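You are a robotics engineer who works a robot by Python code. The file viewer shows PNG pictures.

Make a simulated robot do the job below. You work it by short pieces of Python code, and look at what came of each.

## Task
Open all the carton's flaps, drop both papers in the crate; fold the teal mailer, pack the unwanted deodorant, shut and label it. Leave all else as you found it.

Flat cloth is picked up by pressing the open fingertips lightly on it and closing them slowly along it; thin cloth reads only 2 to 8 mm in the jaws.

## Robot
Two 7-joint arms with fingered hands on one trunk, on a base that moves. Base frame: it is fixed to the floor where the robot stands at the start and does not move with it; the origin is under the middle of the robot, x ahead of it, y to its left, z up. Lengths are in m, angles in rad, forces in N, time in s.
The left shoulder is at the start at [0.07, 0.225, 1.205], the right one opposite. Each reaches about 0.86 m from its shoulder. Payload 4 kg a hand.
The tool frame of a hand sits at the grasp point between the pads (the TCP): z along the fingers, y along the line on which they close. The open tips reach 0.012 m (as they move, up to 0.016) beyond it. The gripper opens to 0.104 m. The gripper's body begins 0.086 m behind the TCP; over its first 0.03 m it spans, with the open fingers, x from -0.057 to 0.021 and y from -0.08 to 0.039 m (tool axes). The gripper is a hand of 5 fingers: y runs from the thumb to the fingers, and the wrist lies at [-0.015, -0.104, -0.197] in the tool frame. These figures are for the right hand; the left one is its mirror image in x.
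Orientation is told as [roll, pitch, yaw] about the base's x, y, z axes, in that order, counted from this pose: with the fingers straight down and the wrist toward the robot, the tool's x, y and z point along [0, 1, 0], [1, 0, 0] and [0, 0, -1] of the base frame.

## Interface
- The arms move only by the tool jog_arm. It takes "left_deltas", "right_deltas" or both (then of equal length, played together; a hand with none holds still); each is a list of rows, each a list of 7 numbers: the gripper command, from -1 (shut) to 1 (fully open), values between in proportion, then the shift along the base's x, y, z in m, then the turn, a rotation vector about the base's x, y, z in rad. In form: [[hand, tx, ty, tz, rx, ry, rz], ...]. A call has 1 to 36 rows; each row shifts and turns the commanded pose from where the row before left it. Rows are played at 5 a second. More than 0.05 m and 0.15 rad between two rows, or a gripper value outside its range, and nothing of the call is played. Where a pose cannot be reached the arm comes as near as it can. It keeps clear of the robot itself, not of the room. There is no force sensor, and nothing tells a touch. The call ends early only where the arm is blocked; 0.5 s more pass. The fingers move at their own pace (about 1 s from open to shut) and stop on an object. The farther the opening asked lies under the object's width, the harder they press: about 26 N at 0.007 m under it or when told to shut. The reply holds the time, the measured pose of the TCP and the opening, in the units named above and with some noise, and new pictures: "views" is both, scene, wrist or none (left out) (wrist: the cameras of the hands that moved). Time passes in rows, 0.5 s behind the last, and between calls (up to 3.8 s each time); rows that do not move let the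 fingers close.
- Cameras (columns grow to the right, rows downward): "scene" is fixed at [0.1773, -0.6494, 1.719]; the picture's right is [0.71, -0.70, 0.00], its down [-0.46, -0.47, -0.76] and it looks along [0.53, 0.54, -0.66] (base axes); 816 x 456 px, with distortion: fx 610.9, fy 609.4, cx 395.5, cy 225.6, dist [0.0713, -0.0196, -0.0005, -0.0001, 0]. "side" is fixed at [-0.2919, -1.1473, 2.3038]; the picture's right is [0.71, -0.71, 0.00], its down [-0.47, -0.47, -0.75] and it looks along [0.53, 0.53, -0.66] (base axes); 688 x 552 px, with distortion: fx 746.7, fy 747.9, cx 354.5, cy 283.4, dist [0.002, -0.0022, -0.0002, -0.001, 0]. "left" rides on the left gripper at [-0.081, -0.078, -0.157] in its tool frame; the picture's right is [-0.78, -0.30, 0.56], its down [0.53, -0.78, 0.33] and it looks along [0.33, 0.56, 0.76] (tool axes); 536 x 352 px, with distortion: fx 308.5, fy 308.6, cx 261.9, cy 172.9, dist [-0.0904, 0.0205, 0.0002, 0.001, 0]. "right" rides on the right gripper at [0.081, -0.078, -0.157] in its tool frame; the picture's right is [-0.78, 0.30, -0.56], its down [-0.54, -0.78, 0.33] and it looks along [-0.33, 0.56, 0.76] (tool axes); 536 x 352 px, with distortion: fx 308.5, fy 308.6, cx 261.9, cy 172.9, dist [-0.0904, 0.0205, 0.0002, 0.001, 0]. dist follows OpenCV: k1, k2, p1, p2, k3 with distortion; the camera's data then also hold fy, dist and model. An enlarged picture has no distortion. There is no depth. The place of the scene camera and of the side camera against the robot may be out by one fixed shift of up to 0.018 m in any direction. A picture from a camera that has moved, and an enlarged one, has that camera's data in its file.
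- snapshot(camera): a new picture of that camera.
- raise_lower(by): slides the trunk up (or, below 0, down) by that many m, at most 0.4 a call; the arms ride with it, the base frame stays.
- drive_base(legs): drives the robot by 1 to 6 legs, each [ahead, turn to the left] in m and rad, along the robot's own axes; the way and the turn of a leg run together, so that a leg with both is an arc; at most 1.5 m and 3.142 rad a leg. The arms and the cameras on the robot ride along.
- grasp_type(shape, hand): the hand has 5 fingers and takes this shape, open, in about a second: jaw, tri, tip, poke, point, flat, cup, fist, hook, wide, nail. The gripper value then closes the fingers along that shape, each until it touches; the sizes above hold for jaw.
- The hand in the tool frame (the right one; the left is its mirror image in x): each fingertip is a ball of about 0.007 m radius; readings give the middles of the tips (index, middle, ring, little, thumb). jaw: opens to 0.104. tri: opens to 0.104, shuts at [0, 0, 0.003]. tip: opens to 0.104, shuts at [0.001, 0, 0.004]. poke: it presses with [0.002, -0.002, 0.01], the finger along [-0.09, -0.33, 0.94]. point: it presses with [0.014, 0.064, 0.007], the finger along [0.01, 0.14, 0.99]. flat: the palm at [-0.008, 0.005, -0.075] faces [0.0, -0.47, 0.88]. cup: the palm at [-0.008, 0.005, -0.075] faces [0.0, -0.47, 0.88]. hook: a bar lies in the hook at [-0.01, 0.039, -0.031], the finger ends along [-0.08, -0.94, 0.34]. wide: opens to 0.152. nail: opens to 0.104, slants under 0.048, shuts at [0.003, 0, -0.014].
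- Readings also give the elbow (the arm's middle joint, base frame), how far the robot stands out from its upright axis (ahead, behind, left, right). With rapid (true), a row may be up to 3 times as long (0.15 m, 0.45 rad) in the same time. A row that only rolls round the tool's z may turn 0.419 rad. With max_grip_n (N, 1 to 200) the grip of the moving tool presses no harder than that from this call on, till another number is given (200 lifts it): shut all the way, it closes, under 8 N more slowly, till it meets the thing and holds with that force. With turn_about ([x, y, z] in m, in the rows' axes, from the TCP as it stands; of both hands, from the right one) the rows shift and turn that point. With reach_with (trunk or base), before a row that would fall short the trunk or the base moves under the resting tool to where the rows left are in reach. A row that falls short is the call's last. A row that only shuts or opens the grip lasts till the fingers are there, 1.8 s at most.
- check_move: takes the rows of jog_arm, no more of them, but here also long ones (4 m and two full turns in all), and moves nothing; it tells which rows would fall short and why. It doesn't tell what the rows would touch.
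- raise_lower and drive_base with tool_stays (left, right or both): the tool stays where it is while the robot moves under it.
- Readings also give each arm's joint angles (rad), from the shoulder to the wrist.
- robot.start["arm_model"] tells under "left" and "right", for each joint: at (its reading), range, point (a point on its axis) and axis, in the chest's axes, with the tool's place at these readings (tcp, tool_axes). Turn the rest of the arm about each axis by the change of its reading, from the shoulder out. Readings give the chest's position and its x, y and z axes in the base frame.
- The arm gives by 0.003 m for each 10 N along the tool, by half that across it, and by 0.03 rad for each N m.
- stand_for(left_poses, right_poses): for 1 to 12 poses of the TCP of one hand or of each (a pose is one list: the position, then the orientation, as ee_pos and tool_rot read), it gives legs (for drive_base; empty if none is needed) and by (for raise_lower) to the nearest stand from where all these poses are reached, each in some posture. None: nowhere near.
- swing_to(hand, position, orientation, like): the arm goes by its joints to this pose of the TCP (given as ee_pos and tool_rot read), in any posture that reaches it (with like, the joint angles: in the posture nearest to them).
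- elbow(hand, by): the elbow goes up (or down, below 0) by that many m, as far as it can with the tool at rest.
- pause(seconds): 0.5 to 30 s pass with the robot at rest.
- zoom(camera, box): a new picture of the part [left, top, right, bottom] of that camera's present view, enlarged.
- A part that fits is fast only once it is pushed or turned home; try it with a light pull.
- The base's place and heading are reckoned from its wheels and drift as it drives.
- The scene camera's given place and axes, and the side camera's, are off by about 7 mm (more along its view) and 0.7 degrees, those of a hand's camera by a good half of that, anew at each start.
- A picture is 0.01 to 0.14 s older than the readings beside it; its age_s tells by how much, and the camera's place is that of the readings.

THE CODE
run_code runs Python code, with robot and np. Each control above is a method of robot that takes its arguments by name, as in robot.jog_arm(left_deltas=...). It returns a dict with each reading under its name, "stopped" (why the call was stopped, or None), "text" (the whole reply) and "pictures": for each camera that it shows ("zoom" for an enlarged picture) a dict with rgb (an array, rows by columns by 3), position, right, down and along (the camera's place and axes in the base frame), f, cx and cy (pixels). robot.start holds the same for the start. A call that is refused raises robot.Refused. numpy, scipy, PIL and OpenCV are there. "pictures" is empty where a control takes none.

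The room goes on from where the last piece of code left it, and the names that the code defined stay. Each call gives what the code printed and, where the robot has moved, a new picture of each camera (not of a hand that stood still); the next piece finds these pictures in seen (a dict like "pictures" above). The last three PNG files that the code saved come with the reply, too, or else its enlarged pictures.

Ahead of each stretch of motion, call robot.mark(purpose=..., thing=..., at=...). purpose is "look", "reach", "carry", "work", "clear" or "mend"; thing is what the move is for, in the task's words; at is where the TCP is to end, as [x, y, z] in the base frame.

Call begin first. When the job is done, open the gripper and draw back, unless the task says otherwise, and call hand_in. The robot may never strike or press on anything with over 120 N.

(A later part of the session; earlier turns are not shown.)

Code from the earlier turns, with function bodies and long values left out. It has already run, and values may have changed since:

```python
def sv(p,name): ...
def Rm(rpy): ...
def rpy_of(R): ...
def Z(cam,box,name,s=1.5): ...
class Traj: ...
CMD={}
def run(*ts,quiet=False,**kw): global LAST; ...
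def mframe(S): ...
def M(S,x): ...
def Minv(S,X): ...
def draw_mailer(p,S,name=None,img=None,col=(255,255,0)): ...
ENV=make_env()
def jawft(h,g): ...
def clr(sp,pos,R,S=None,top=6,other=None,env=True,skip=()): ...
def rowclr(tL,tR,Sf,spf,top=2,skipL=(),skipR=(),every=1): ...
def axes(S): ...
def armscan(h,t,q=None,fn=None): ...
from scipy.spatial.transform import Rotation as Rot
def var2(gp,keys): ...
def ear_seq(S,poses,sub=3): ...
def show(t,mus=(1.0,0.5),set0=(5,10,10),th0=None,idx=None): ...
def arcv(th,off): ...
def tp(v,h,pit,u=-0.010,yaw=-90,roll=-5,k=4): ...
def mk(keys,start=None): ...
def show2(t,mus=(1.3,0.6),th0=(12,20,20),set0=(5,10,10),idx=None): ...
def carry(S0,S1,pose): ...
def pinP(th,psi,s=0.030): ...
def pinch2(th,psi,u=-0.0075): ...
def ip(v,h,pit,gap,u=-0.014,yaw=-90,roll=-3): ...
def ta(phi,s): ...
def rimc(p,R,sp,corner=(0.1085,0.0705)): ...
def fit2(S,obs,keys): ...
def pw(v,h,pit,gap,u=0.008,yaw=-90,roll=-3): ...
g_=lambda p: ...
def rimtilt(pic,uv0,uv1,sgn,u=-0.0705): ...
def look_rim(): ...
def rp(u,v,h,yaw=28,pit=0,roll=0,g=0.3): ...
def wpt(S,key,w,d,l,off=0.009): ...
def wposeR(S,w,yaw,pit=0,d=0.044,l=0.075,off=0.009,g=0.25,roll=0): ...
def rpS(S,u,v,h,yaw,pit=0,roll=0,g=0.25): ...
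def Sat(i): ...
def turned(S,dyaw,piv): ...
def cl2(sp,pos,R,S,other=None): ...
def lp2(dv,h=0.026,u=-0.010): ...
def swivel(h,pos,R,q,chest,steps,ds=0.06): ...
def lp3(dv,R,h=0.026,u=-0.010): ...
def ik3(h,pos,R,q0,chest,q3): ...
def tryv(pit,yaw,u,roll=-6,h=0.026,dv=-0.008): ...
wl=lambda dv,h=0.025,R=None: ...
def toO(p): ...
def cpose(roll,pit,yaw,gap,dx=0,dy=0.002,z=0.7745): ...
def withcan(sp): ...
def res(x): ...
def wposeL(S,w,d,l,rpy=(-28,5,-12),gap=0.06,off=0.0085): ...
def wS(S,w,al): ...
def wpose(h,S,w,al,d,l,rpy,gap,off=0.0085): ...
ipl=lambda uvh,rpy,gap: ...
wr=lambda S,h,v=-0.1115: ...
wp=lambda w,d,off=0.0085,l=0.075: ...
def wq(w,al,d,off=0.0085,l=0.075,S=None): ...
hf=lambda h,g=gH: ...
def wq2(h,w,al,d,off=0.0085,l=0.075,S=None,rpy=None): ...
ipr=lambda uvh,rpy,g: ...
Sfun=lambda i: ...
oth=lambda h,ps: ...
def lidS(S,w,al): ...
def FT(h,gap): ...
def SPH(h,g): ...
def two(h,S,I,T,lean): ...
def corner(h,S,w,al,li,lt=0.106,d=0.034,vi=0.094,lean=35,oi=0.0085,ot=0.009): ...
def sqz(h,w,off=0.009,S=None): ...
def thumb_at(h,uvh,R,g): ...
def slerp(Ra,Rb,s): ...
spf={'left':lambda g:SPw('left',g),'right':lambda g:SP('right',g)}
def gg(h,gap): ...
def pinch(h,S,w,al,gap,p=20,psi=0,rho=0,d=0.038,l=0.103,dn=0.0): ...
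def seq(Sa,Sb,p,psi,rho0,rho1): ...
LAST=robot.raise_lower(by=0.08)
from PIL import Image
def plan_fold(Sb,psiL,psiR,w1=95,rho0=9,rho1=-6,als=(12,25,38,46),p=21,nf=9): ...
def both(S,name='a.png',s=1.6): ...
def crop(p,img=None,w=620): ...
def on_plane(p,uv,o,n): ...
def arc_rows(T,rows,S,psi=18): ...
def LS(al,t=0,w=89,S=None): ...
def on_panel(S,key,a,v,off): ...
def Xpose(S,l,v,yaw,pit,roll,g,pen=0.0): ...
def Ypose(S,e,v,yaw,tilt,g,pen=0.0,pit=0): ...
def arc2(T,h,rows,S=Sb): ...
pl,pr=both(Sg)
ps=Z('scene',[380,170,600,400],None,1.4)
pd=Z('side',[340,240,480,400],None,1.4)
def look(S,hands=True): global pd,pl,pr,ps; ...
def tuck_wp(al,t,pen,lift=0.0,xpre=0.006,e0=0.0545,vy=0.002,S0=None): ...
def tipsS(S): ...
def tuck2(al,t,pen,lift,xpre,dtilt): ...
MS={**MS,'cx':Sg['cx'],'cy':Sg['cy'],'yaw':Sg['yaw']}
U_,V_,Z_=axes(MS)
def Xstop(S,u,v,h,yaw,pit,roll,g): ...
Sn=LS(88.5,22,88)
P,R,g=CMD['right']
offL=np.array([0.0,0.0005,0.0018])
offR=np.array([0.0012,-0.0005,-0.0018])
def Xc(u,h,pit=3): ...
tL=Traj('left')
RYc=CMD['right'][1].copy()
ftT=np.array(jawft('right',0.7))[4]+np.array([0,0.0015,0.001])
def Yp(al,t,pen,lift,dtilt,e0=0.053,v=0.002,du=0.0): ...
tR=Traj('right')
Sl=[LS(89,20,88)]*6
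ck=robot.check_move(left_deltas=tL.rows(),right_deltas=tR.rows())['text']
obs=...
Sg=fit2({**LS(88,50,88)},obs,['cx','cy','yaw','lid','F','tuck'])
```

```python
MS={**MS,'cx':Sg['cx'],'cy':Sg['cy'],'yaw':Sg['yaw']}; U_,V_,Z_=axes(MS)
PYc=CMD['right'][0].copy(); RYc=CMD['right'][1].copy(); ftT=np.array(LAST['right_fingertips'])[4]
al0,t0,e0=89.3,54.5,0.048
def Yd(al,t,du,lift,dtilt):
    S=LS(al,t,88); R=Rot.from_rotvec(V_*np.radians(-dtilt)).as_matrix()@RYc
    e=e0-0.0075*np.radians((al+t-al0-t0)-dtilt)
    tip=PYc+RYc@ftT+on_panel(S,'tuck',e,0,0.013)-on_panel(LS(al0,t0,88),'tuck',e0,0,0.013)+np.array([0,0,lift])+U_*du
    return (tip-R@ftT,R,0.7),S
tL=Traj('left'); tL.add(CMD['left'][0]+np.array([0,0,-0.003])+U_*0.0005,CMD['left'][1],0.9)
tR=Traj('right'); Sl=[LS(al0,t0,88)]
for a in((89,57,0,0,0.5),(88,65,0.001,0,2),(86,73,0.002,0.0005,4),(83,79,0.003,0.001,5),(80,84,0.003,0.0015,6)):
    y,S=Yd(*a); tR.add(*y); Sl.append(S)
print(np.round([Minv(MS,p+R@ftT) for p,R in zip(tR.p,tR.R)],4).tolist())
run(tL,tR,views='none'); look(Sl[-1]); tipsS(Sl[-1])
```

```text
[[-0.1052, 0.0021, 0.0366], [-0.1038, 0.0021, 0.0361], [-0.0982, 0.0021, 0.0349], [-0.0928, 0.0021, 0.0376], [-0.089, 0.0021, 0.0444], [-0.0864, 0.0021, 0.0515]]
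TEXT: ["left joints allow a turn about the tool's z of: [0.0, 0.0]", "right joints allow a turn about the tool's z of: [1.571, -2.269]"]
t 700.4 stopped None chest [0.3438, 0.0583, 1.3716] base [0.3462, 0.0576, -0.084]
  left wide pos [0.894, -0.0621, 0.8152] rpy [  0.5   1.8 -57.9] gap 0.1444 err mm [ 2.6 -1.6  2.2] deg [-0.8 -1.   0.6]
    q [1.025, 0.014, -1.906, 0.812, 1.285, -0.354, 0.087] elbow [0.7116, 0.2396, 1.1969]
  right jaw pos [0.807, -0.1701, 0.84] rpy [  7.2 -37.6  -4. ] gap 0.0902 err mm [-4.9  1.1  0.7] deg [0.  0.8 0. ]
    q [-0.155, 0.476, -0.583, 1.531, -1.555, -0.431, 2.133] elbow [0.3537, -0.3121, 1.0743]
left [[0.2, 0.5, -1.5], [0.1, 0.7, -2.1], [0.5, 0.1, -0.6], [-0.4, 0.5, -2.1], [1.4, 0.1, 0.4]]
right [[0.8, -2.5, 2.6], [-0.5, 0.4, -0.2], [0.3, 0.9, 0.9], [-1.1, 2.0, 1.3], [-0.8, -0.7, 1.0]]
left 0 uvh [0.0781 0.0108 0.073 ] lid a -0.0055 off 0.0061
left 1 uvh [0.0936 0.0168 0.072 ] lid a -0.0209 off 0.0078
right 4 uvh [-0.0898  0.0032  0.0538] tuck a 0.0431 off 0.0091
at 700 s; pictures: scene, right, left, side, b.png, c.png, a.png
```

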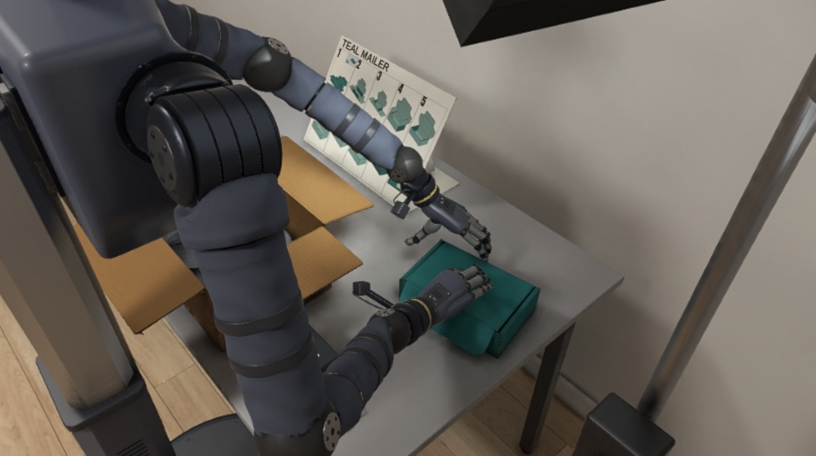

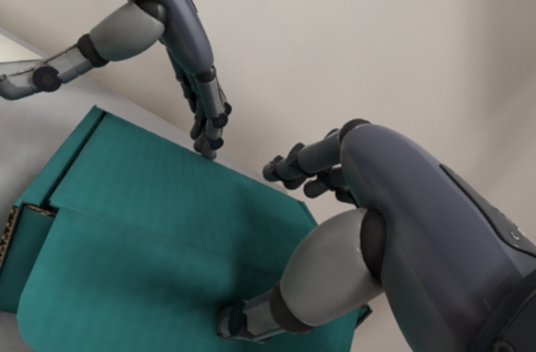

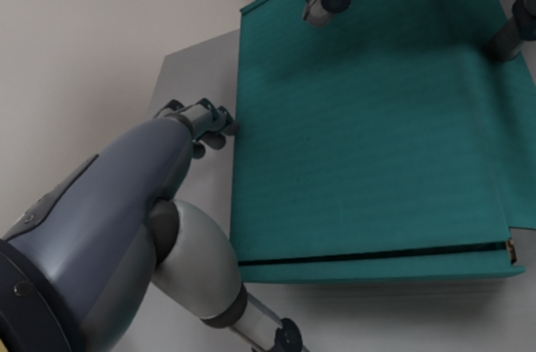

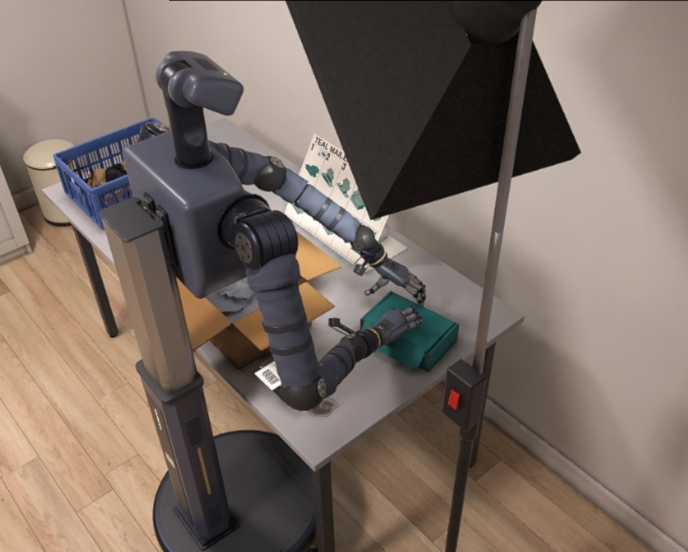

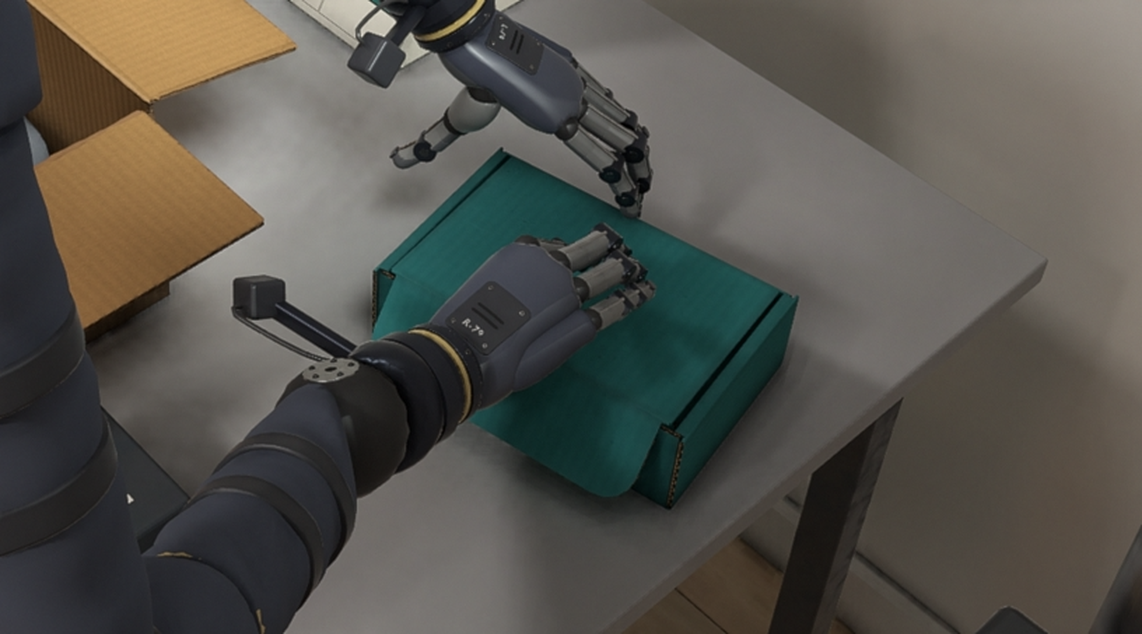

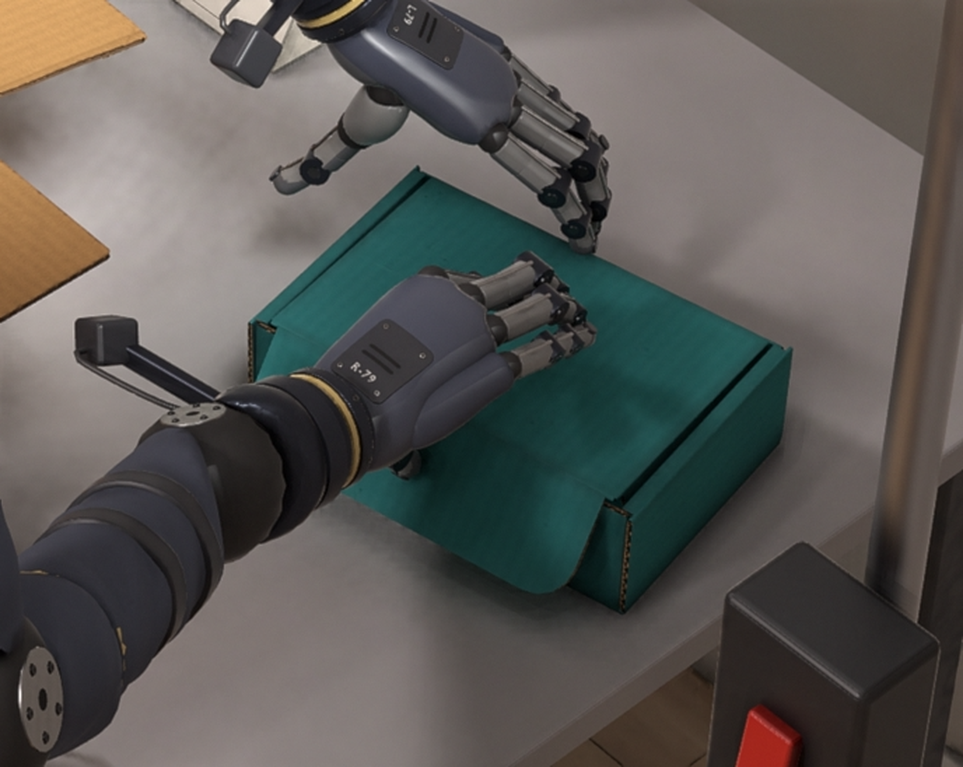

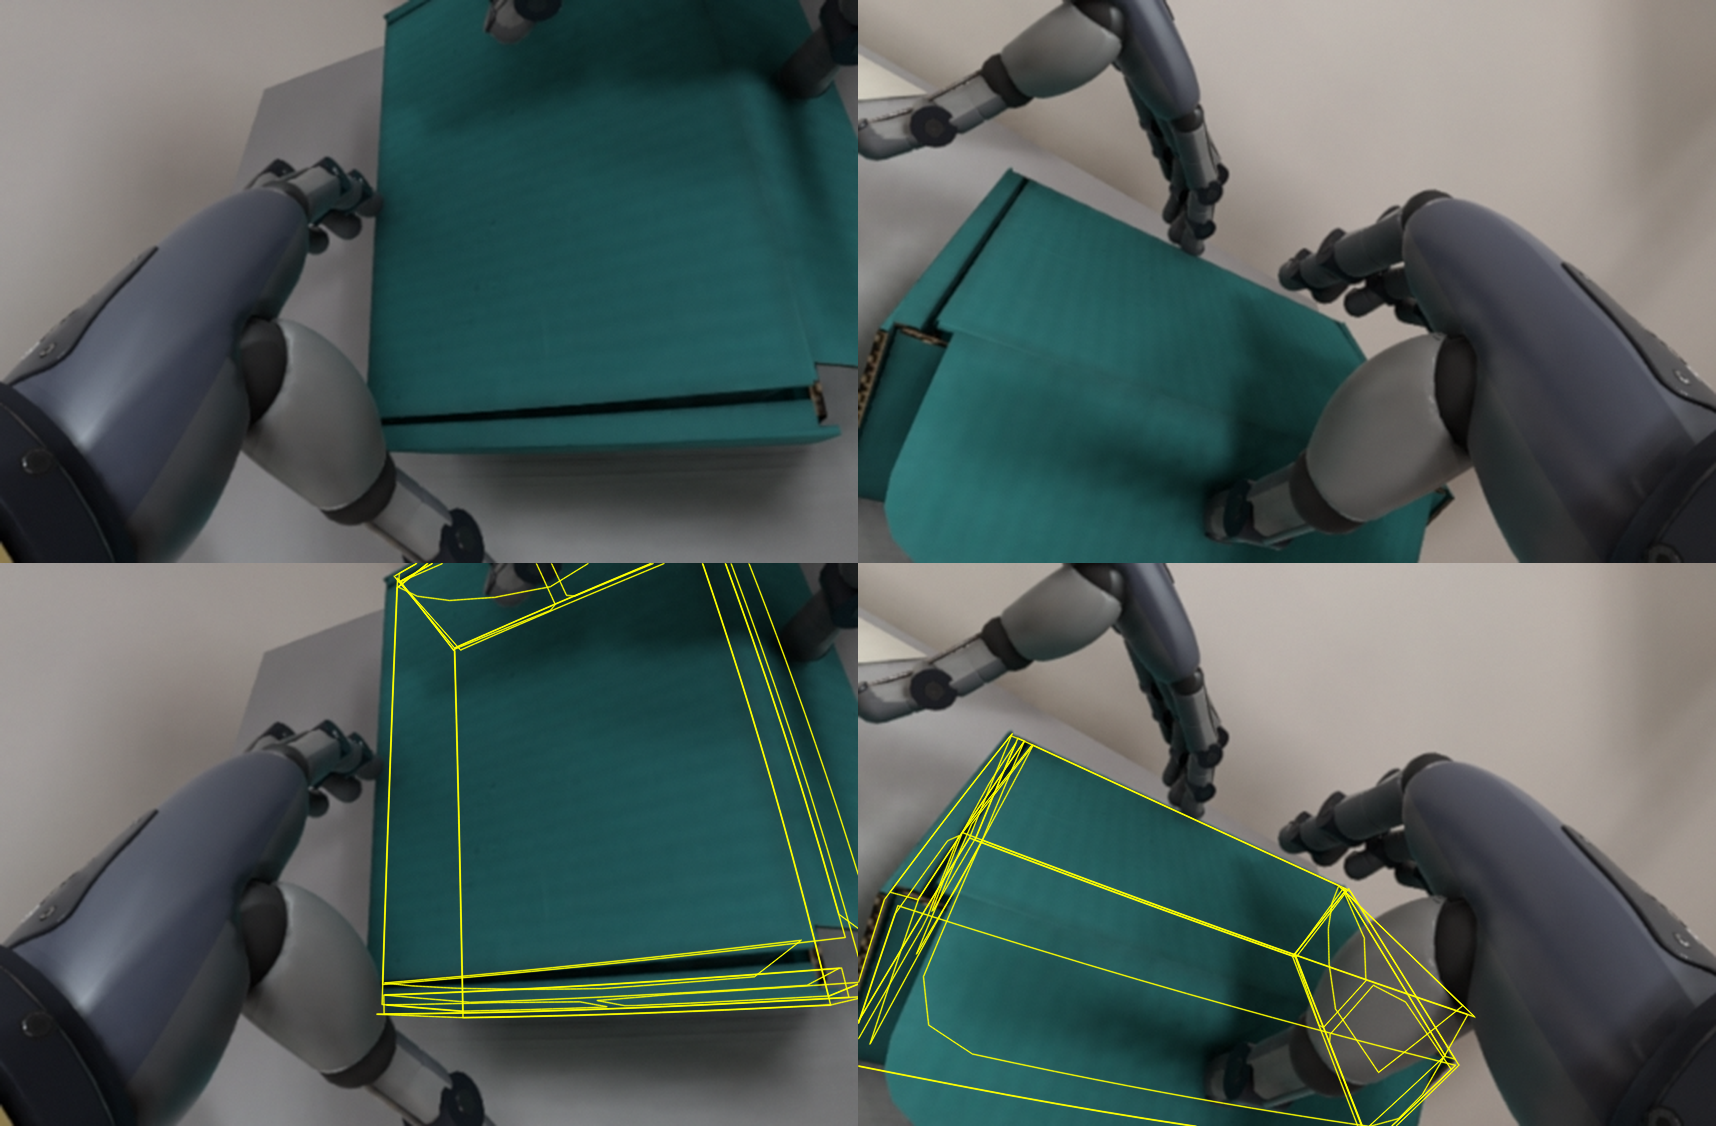

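```python
MS={**MS,'cx':MS['cx']+0.003*U_[0],'cy':MS['cy']+0.003*U_[1]}
RYc=CMD['right'][1].copy(); ftN=np.array(jawft('right',0.7))[4]+np.array([0,0.001,0.001])
print(np.round(Minv(MS,CMD['right'][0]+RYc@ftN),4),np.round(np.degrees(rpy_of(mframe(MS)[1].T@RYc)),1))
def Yu(u,h,dtilt=0,v=0.002,g=0.7):
    R=Rot.from_rotvec(V_*np.radians(-dtilt)).as_matrix()@RYc
    return (M(MS,[u,v,h])-R@ftN+offR,R,g)
tR=Traj('right')
for a in((-0.097,0.058,0),(-0.109,0.065,1),(-0.124,0.064,2),(-0.139,0.056,3),(-0.147,0.046,4),(-0.148,0.038,4)): tR.add(*Yu(*a))
Sr=LS(89,29,88)
rowclr(None,tR,Sr,spf,top=3)
P,R,g=Yu(-0.125,0.024,4); print(clr(spf['right'](0.7),P,R,Sr,top=6)); print(list(ENV.keys()))
C_,r_,n_=spf['right'](0.7); Wd=P+C_@R.T
for nm in('cam','wrist','collar'): print(nm,np.round(Wd[n_==nm][0],3))
print(armscan('right',tR)); ck=robot.check_move(right_deltas=tR.rows())['text']; print(ck[:60])
```

```text
[-0.0862  0.0018  0.0538] [  7.2 -38.4 -13.5]
0  || R -7.2 tuck th3- | 2.8 tuck th2- | 4.6 F th3-
1  || R -8.2 tuck th3+ | 3.7 tuck thN+ | 9.5 tuck th2-
2  || R 3.0 tuck th3- | 3.7 tuck thN- | 21.3 tuck th2-
3  || R 9.2 tuck th3- | 9.7 tuck thN- | 27.4 tuck th2-
4  || R 10.0 tuck th3- | 14.8 tuck thN- | 27.9 tuck th2-
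5  || R 12.9 tuck th3- | 22.6 tuck thN- | 27.1 tuck th2-
6  || R 14.3 tuck th3- | 24.3 tuck th2- | 25.0 lid mid3-
-0.9 tuck th2- | 0.7 tuck th3+ | 11.2 lid mid3- | 12.9 lid ring3- | 13.5 table thN+ | 13.7 lid idx3-
['flapR', 'flapFar', 'flapN', 'cartR', 'cartF', 'cartN', 'disp', 'dispB']
cam [ 0.596 -0.104  0.884]
wrist [ 0.563 -0.205  0.883]
collar [ 0.643 -0.202  0.868]
([239, 239, 239, 239, 238, 238, 238], array([-0.2329,  0.5665, -0.6973,  1.4954, -1.851 , -0.6499,  2.4896]))
every row is in reach
right fingertips at the last pose, as
at 700 s; pictures: scene, side
```

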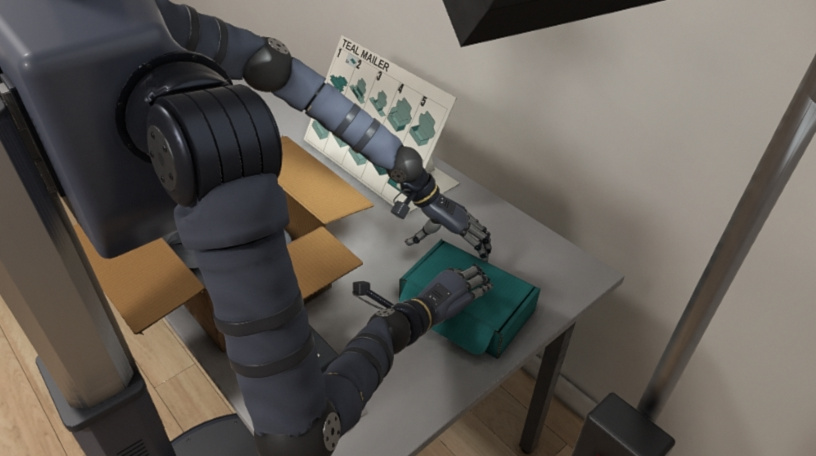

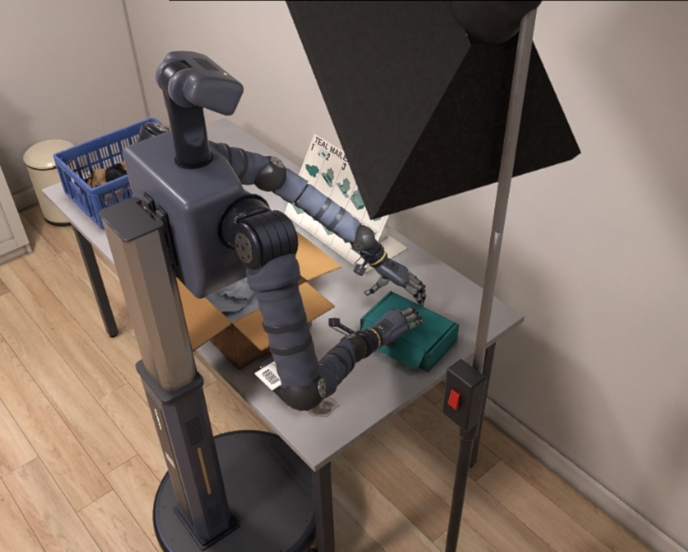

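```python
robot.mark(purpose='mend',thing='edge of the tuck flap, to raise the lid',at=[float(x) for x in tR.p[-1]])
run(tR,views='none'); look(Sr); tipsS(Sr)
```

```text
TEXT: ["right joints allow a turn about the tool's z of: [1.92, -2.618]"]
t 702.0 stopped None chest [0.3442, 0.0584, 1.3716] base [0.3462, 0.0576, -0.084]
  right jaw pos [0.7474, -0.181, 0.8261] rpy [  8.6 -42.5  -5. ] gap 0.091 err mm [-2.3  1.   1.8] deg [ 0.1 -0.2 -0.1]
    q [-0.234, 0.571, -0.707, 1.499, -1.847, -0.661, 2.489] elbow [0.3306, -0.3352, 1.0892]
left [[-0.7, 0.7, -1.7], [0.1, 0.7, -2.1], [0.5, 0.1, -0.6], [-0.4, 0.5, -2.1], [1.1, 0.9, -0.1]]
right [[0.8, -2.5, 2.6], [-0.5, 0.4, -0.2], [0.3, 0.9, 0.9], [-1.1, 2.0, 1.3], [-0.8, -0.7, 1.0]]
left 0 uvh [0.0721 0.0093 0.0746] lid a -0.0004 off 0.0066
left 1 uvh [0.0885 0.0156 0.0734] lid a -0.0167 off 0.0057
right 4 uvh [-0.1502  0.0023  0.0367] tuck a 0.0855 off 0.0072
at 702 s; pictures: scene, right, side, b.png, c.png, a.png
```

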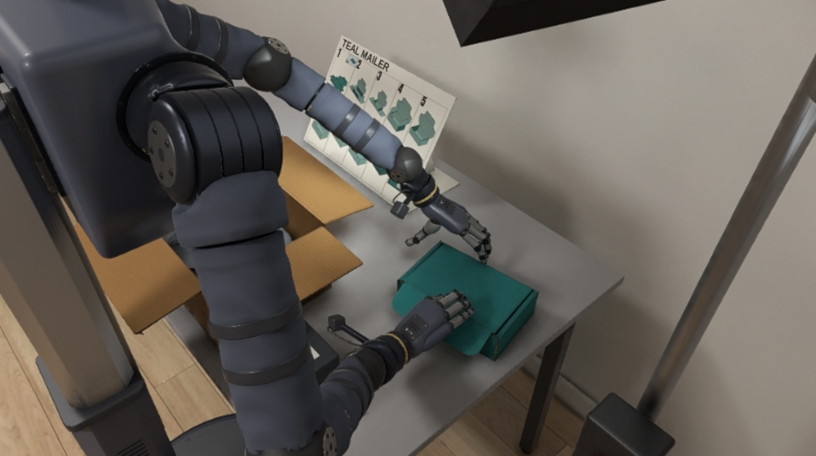

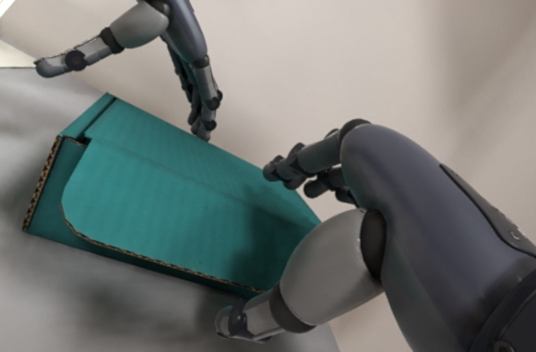

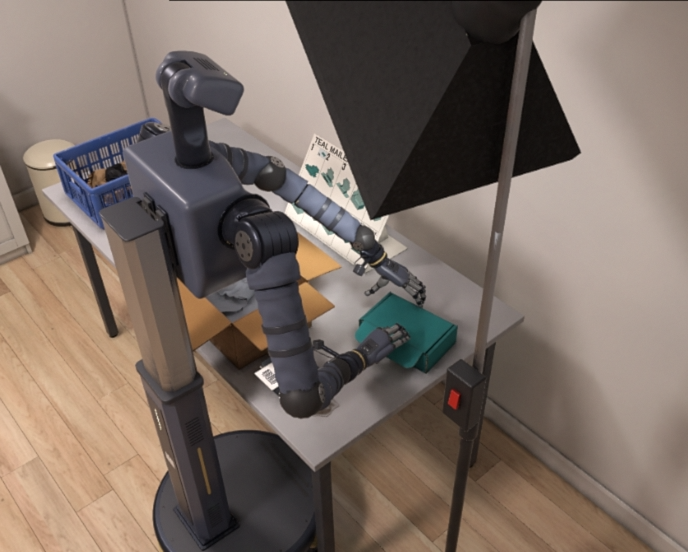

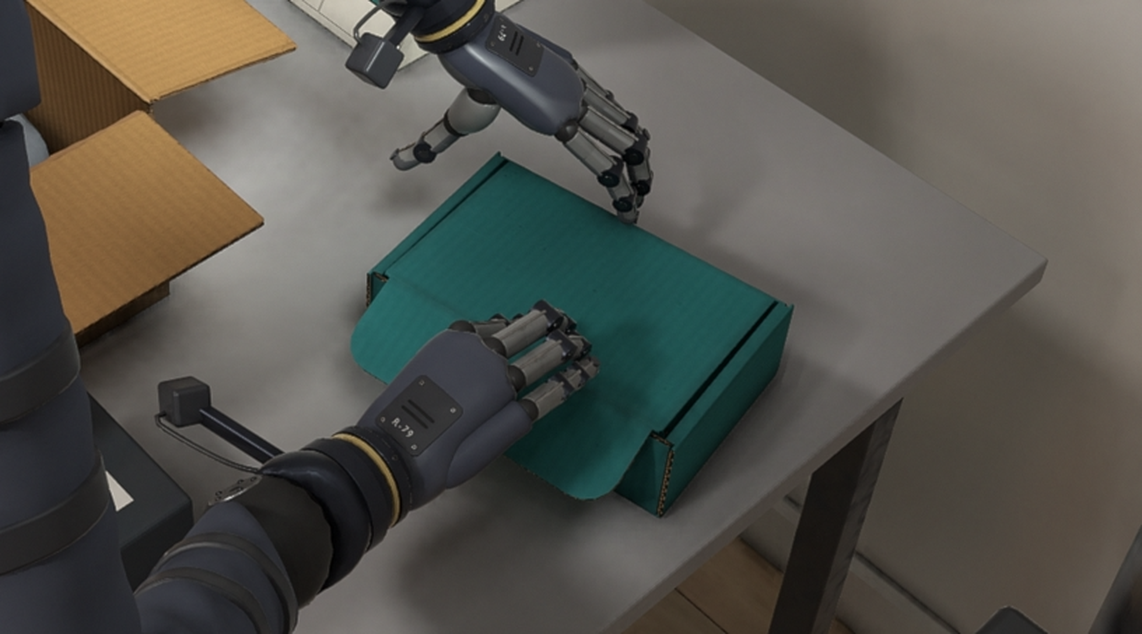

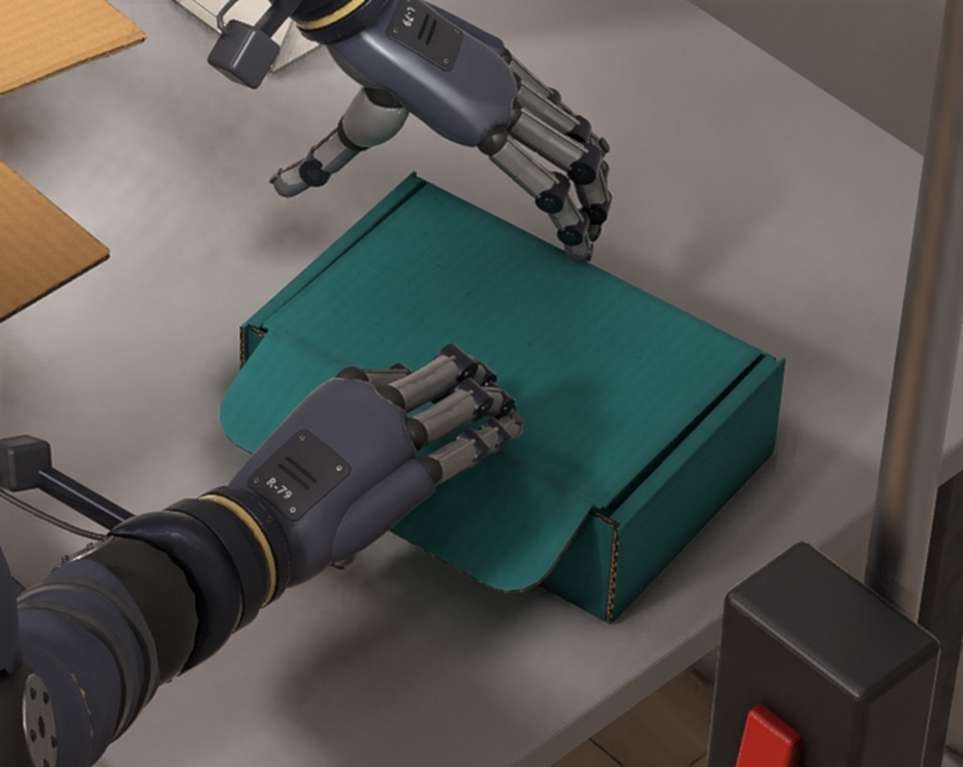

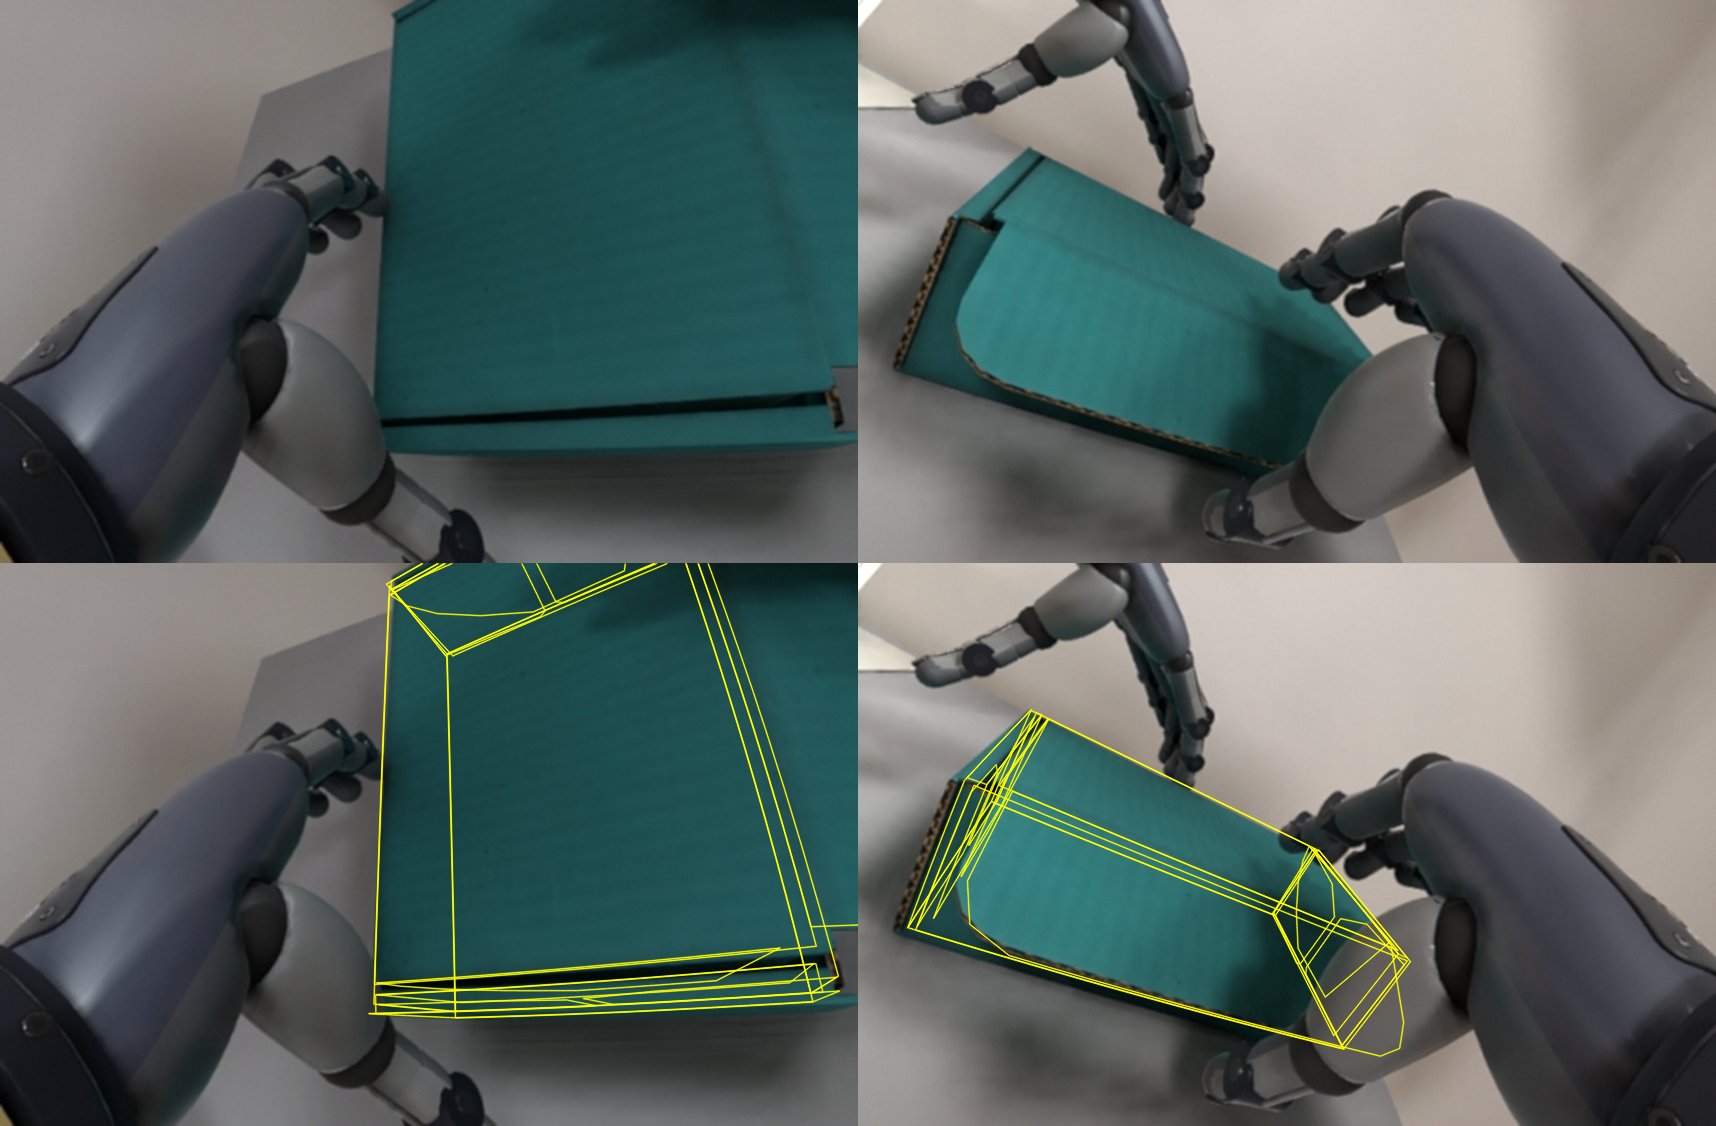

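```python
obs=[(ps,(369,274),'F',0.068,-0.1125),(ps,(669,445),'F',0.068,0.1125),(ps,(659,516),'R',0,-0.074),(ps,(793,306),'R',0.068,0.074),(ps,(778,369),'R',0,0.074),(ps,(499,152),'L',0.068,-0.074),
     (pd,(242,328),'F',0.068,-0.1125),(pd,(614,523),'F',0.068,0.1125),(pd,(610,622),'R',0,-0.074),(pd,(784,360),'R',0.068,0.074),(pd,(773,452),'R',0,0.074),(pd,(415,172),'L',0.068,-0.074),
     (ps,(659,433),'lid',0.143,-0.105),(pd,(599,509),'lid',0.143,-0.105),(pr,(994-858,219),'lid',0.143,0.105),(pr,(1029-858,149),'L',0.068,-0.074),(pr,(897-858,367),'L',0,0.074),(pl,(833,388),'lid',0.143,0.105),(pl,(394,16),'R',0.068,0.074),
     (ps,(580,499),'tuck',0.062,-0.08),(pd,(503,590),'tuck',0.062,-0.08),(pr,(992-858,380),'tuck',0.062,0.08),(ps,(360,366),'tuck',0.062,0.08),(pd,(232,440),'tuck',0.062,0.08)]
Sg=fit2({**LS(89,29,88)},obs,['cx','cy','yaw','lid','F','tuck']); tipsS(Sg)
MS={**MS,'cx':Sg['cx'],'cy':Sg['cy'],'yaw':Sg['yaw']}; U_,V_,Z_=axes(MS)
# edge line (u,h) from rays of three cameras
def rays_uh(p,uv):
    r=np.array(p['along'])+np.array(p['right'])*(uv[0]-p['cx'])/p['f']+np.array(p['down'])*(uv[1]-p['cy'])/p['f']; c=Minv(MS,np.array(p['position'])); d=mframe(MS)[1].T@r; return c[[0,2]],d[[0,2]]/np.linalg.norm(d[[0,2]])
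def line_uh(obs):
    A=[];b=[]
    for p,uv in obs:
        c,d=rays_uh(p,uv); n=np.array([-d[1],d[0]]); A.append(n); b.append(n@c)
    x=np.linalg.lstsq(np.array(A),np.array(b),rcond=None)[0]; return np.round(x,4),np.round((np.array(A)@x-b)*1000,1)
print(line_uh([(pr,(1100-858,414)),(pr,(1250-858,457)),(ps,(545,479)),(ps,(375,378)),(pd,(440,557)),(pd,(243,450))]))
print('model tip',np.round(Minv(Sg,on_panel(Sg,'tuck',0.062,0,0)),4))
z=Z('right',[40,180,320,352],None,2.2); sv(z,'a.png'); Image.fromarray(draw_mailer(z,Sg)).save('b.png')
```

```text
{'cx': 0.8551, 'cy': -0.1553, 'yaw': 8.446, 'lid': 86.0005, 'F': 89.5952, 'tuck': 27.8717} [  4.   1.  -1.   1.   0.  -1.  -3.  -2.  -5.   3.  -2.   0.   5.   1.  -3.   2.  -0.  -1.  -4.  -2.  -4.  -1.  -3.   0.   2.  -2.   4.  -1.  -0.  -4.   2.  -2.   2.  -2.  -4.   2.   1.  -1.  -8.
  -2. -10.  -1.   9.   4.   3.   3.   3.   5.]
left 0 uvh [0.076  0.0096 0.0746] lid a -0.0041 off 0.0068
left 1 uvh [0.0922 0.0162 0.0734] lid a -0.0204 off 0.0061
right 4 uvh [-0.1462 -0.0014  0.0367] tuck a 0.0832 off 0.0000
(array([-0.1288,  0.0488]), array([-0. ,  0.1, -0.6,  0.8, -0.8,  0.4]))
model tip [-0.1271 -0.      0.0459]
at 702 s; pictures: a.png, b.png
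```

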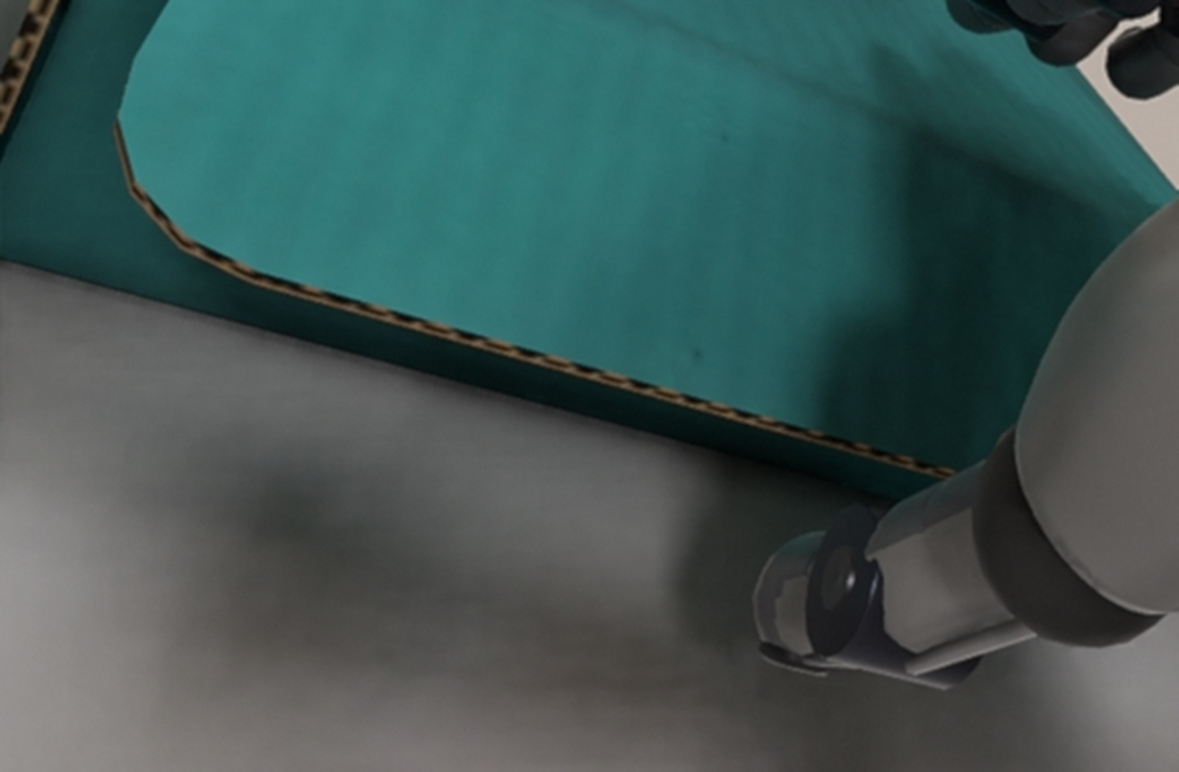

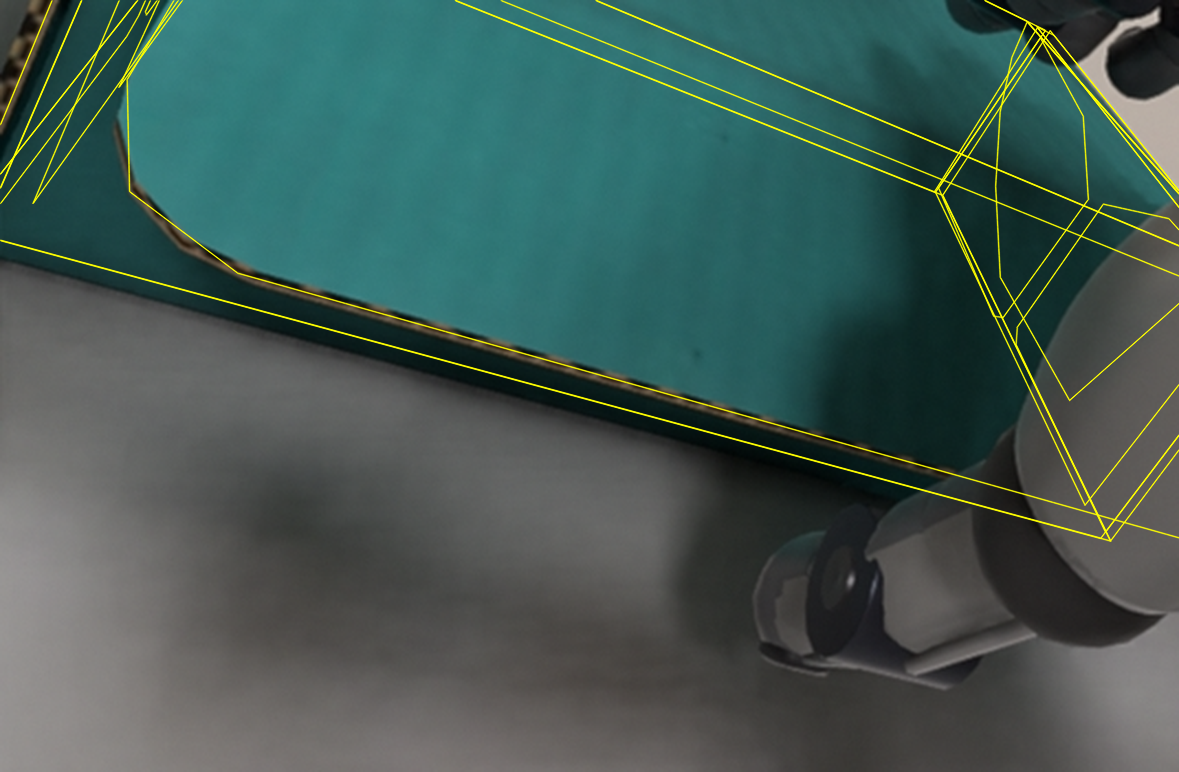

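```python
RYc=CMD['right'][1].copy(); ftN=np.array(LAST['right_fingertips'])[4]; offR=CMD['right'][0]-np.array(LAST['right_ee_pos'])
tR=Traj('right'); tR.add(*Yu(-0.139,0.036,0.5)); tR.add(*Yu(-0.130,0.0365,1)); Sl=[LS(88,25,88)]*3
for da in (2,6,11,16.5,22,27,30.5,32):
    a=np.radians(-5.5+da); T_=np.array([0.0716-0.2013*np.cos(a),0.068+0.2013*np.sin(a)])
    b=T_+np.array([-0.0024,-0.0115])+np.array([0.0045,0.001])
    tR.add(*Yu(b[0],b[1],1)); Sl.append(LS(88-da,25,88))
rowclr(None,tR,lambda i:Sl[i],spf,top=4,every=2)
print(clr(spf['left'](0.9),np.array(LAST['left_ee_pos']),Rm(LAST['left_tool_rot']),LS(52,25,88),top=6))
ck=robot.check_move(right_deltas=tR.rows())['text']; print(ck[:60],min(armscan('right',tR)[0]))
if ck.startswith('every'):
    robot.mark(purpose='work',thing='raise the mailer lid by the tuck flap',at=[float(x) for x in tR.p[-1]])
    run(tR,views='none'); look(Sl[-1]); tipsS(Sl[-1]); print(np.round((np.array(LAST['left_ee_pos'])-CMD['left'][0])*1000,1))
```

```text
0  || R 11.6 tuck th3+ | 16.3 tuck th2- | 22.4 lid mid3- | 22.4 tuck mid3-
2  || R -1.8 tuck th3- | 0.8 tuck th2- | 19.1 tuck thN+ | 23.9 lid mid3-
4  || R -5.5 tuck th3- | -1.1 tuck th2- | 17.3 tuck thN+ | 30.0 tuck th1-
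6  || R -5.5 tuck th3+ | -1.0 tuck th2- | 17.2 tuck thN+ | 30.0 tuck th1-
8  || R -5.5 tuck th3+ | -1.0 tuck th2- | 17.0 tuck thN+ | 30.1 tuck th1-
10  || R -5.5 tuck th3+ | -1.0 tuck th2- | 16.7 tuck thN+ | 30.1 tuck th1-
-1.2 B idx3- | -1.2 lid idx3- | 3.7 B idxN- | 3.7 lid idxN- | 7.6 lid idx2- | 10.8 B idx2-
every row is in reach
right fingertips at the last pose, as  237
TEXT: ["right joints allow a turn about the tool's z of: [1.571, -2.094]"]
t 704.4 stopped None chest [0.3445, 0.058, 1.3716] base [0.3462, 0.0576, -0.084]
  right jaw pos [0.7854, -0.1713, 0.9356] rpy [  9.1 -43.4  -5.2] gap 0.0909 err mm [-2.6  1.5  0.2] deg [ 0.2 -0.2  0. ]
    q [-0.304, 0.588, -0.508, 1.883, -1.37, -0.489, 1.923] elbow [0.3145, -0.3407, 1.1007]
left [[-0.2, 0.0, -0.9], [0.1, 0.7, -2.1], [0.5, 0.1, -0.6], [-0.4, 0.5, -2.1], [1.1, 0.9, -0.1]]
right [[0.8, -2.5, 2.6], [-0.5, 0.4, -0.2], [0.3, 0.9, 0.9], [-1.1, 2.0, 1.3], [-0.1, -0.4, 0.9]]
left 0 uvh [0.0768 0.0105 0.0722] lid a -0.0019 off 0.0064
left 1 uvh [0.0928 0.0162 0.0718] lid a -0.0154 off 0.0150
right 4 uvh [-0.1063  0.0033  0.1459] tuck a 0.0583 off -0.0113
[ 2.  -2.5  2. ]
at 704 s; pictures: scene, right, side, b.png, c.png, a.png
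```

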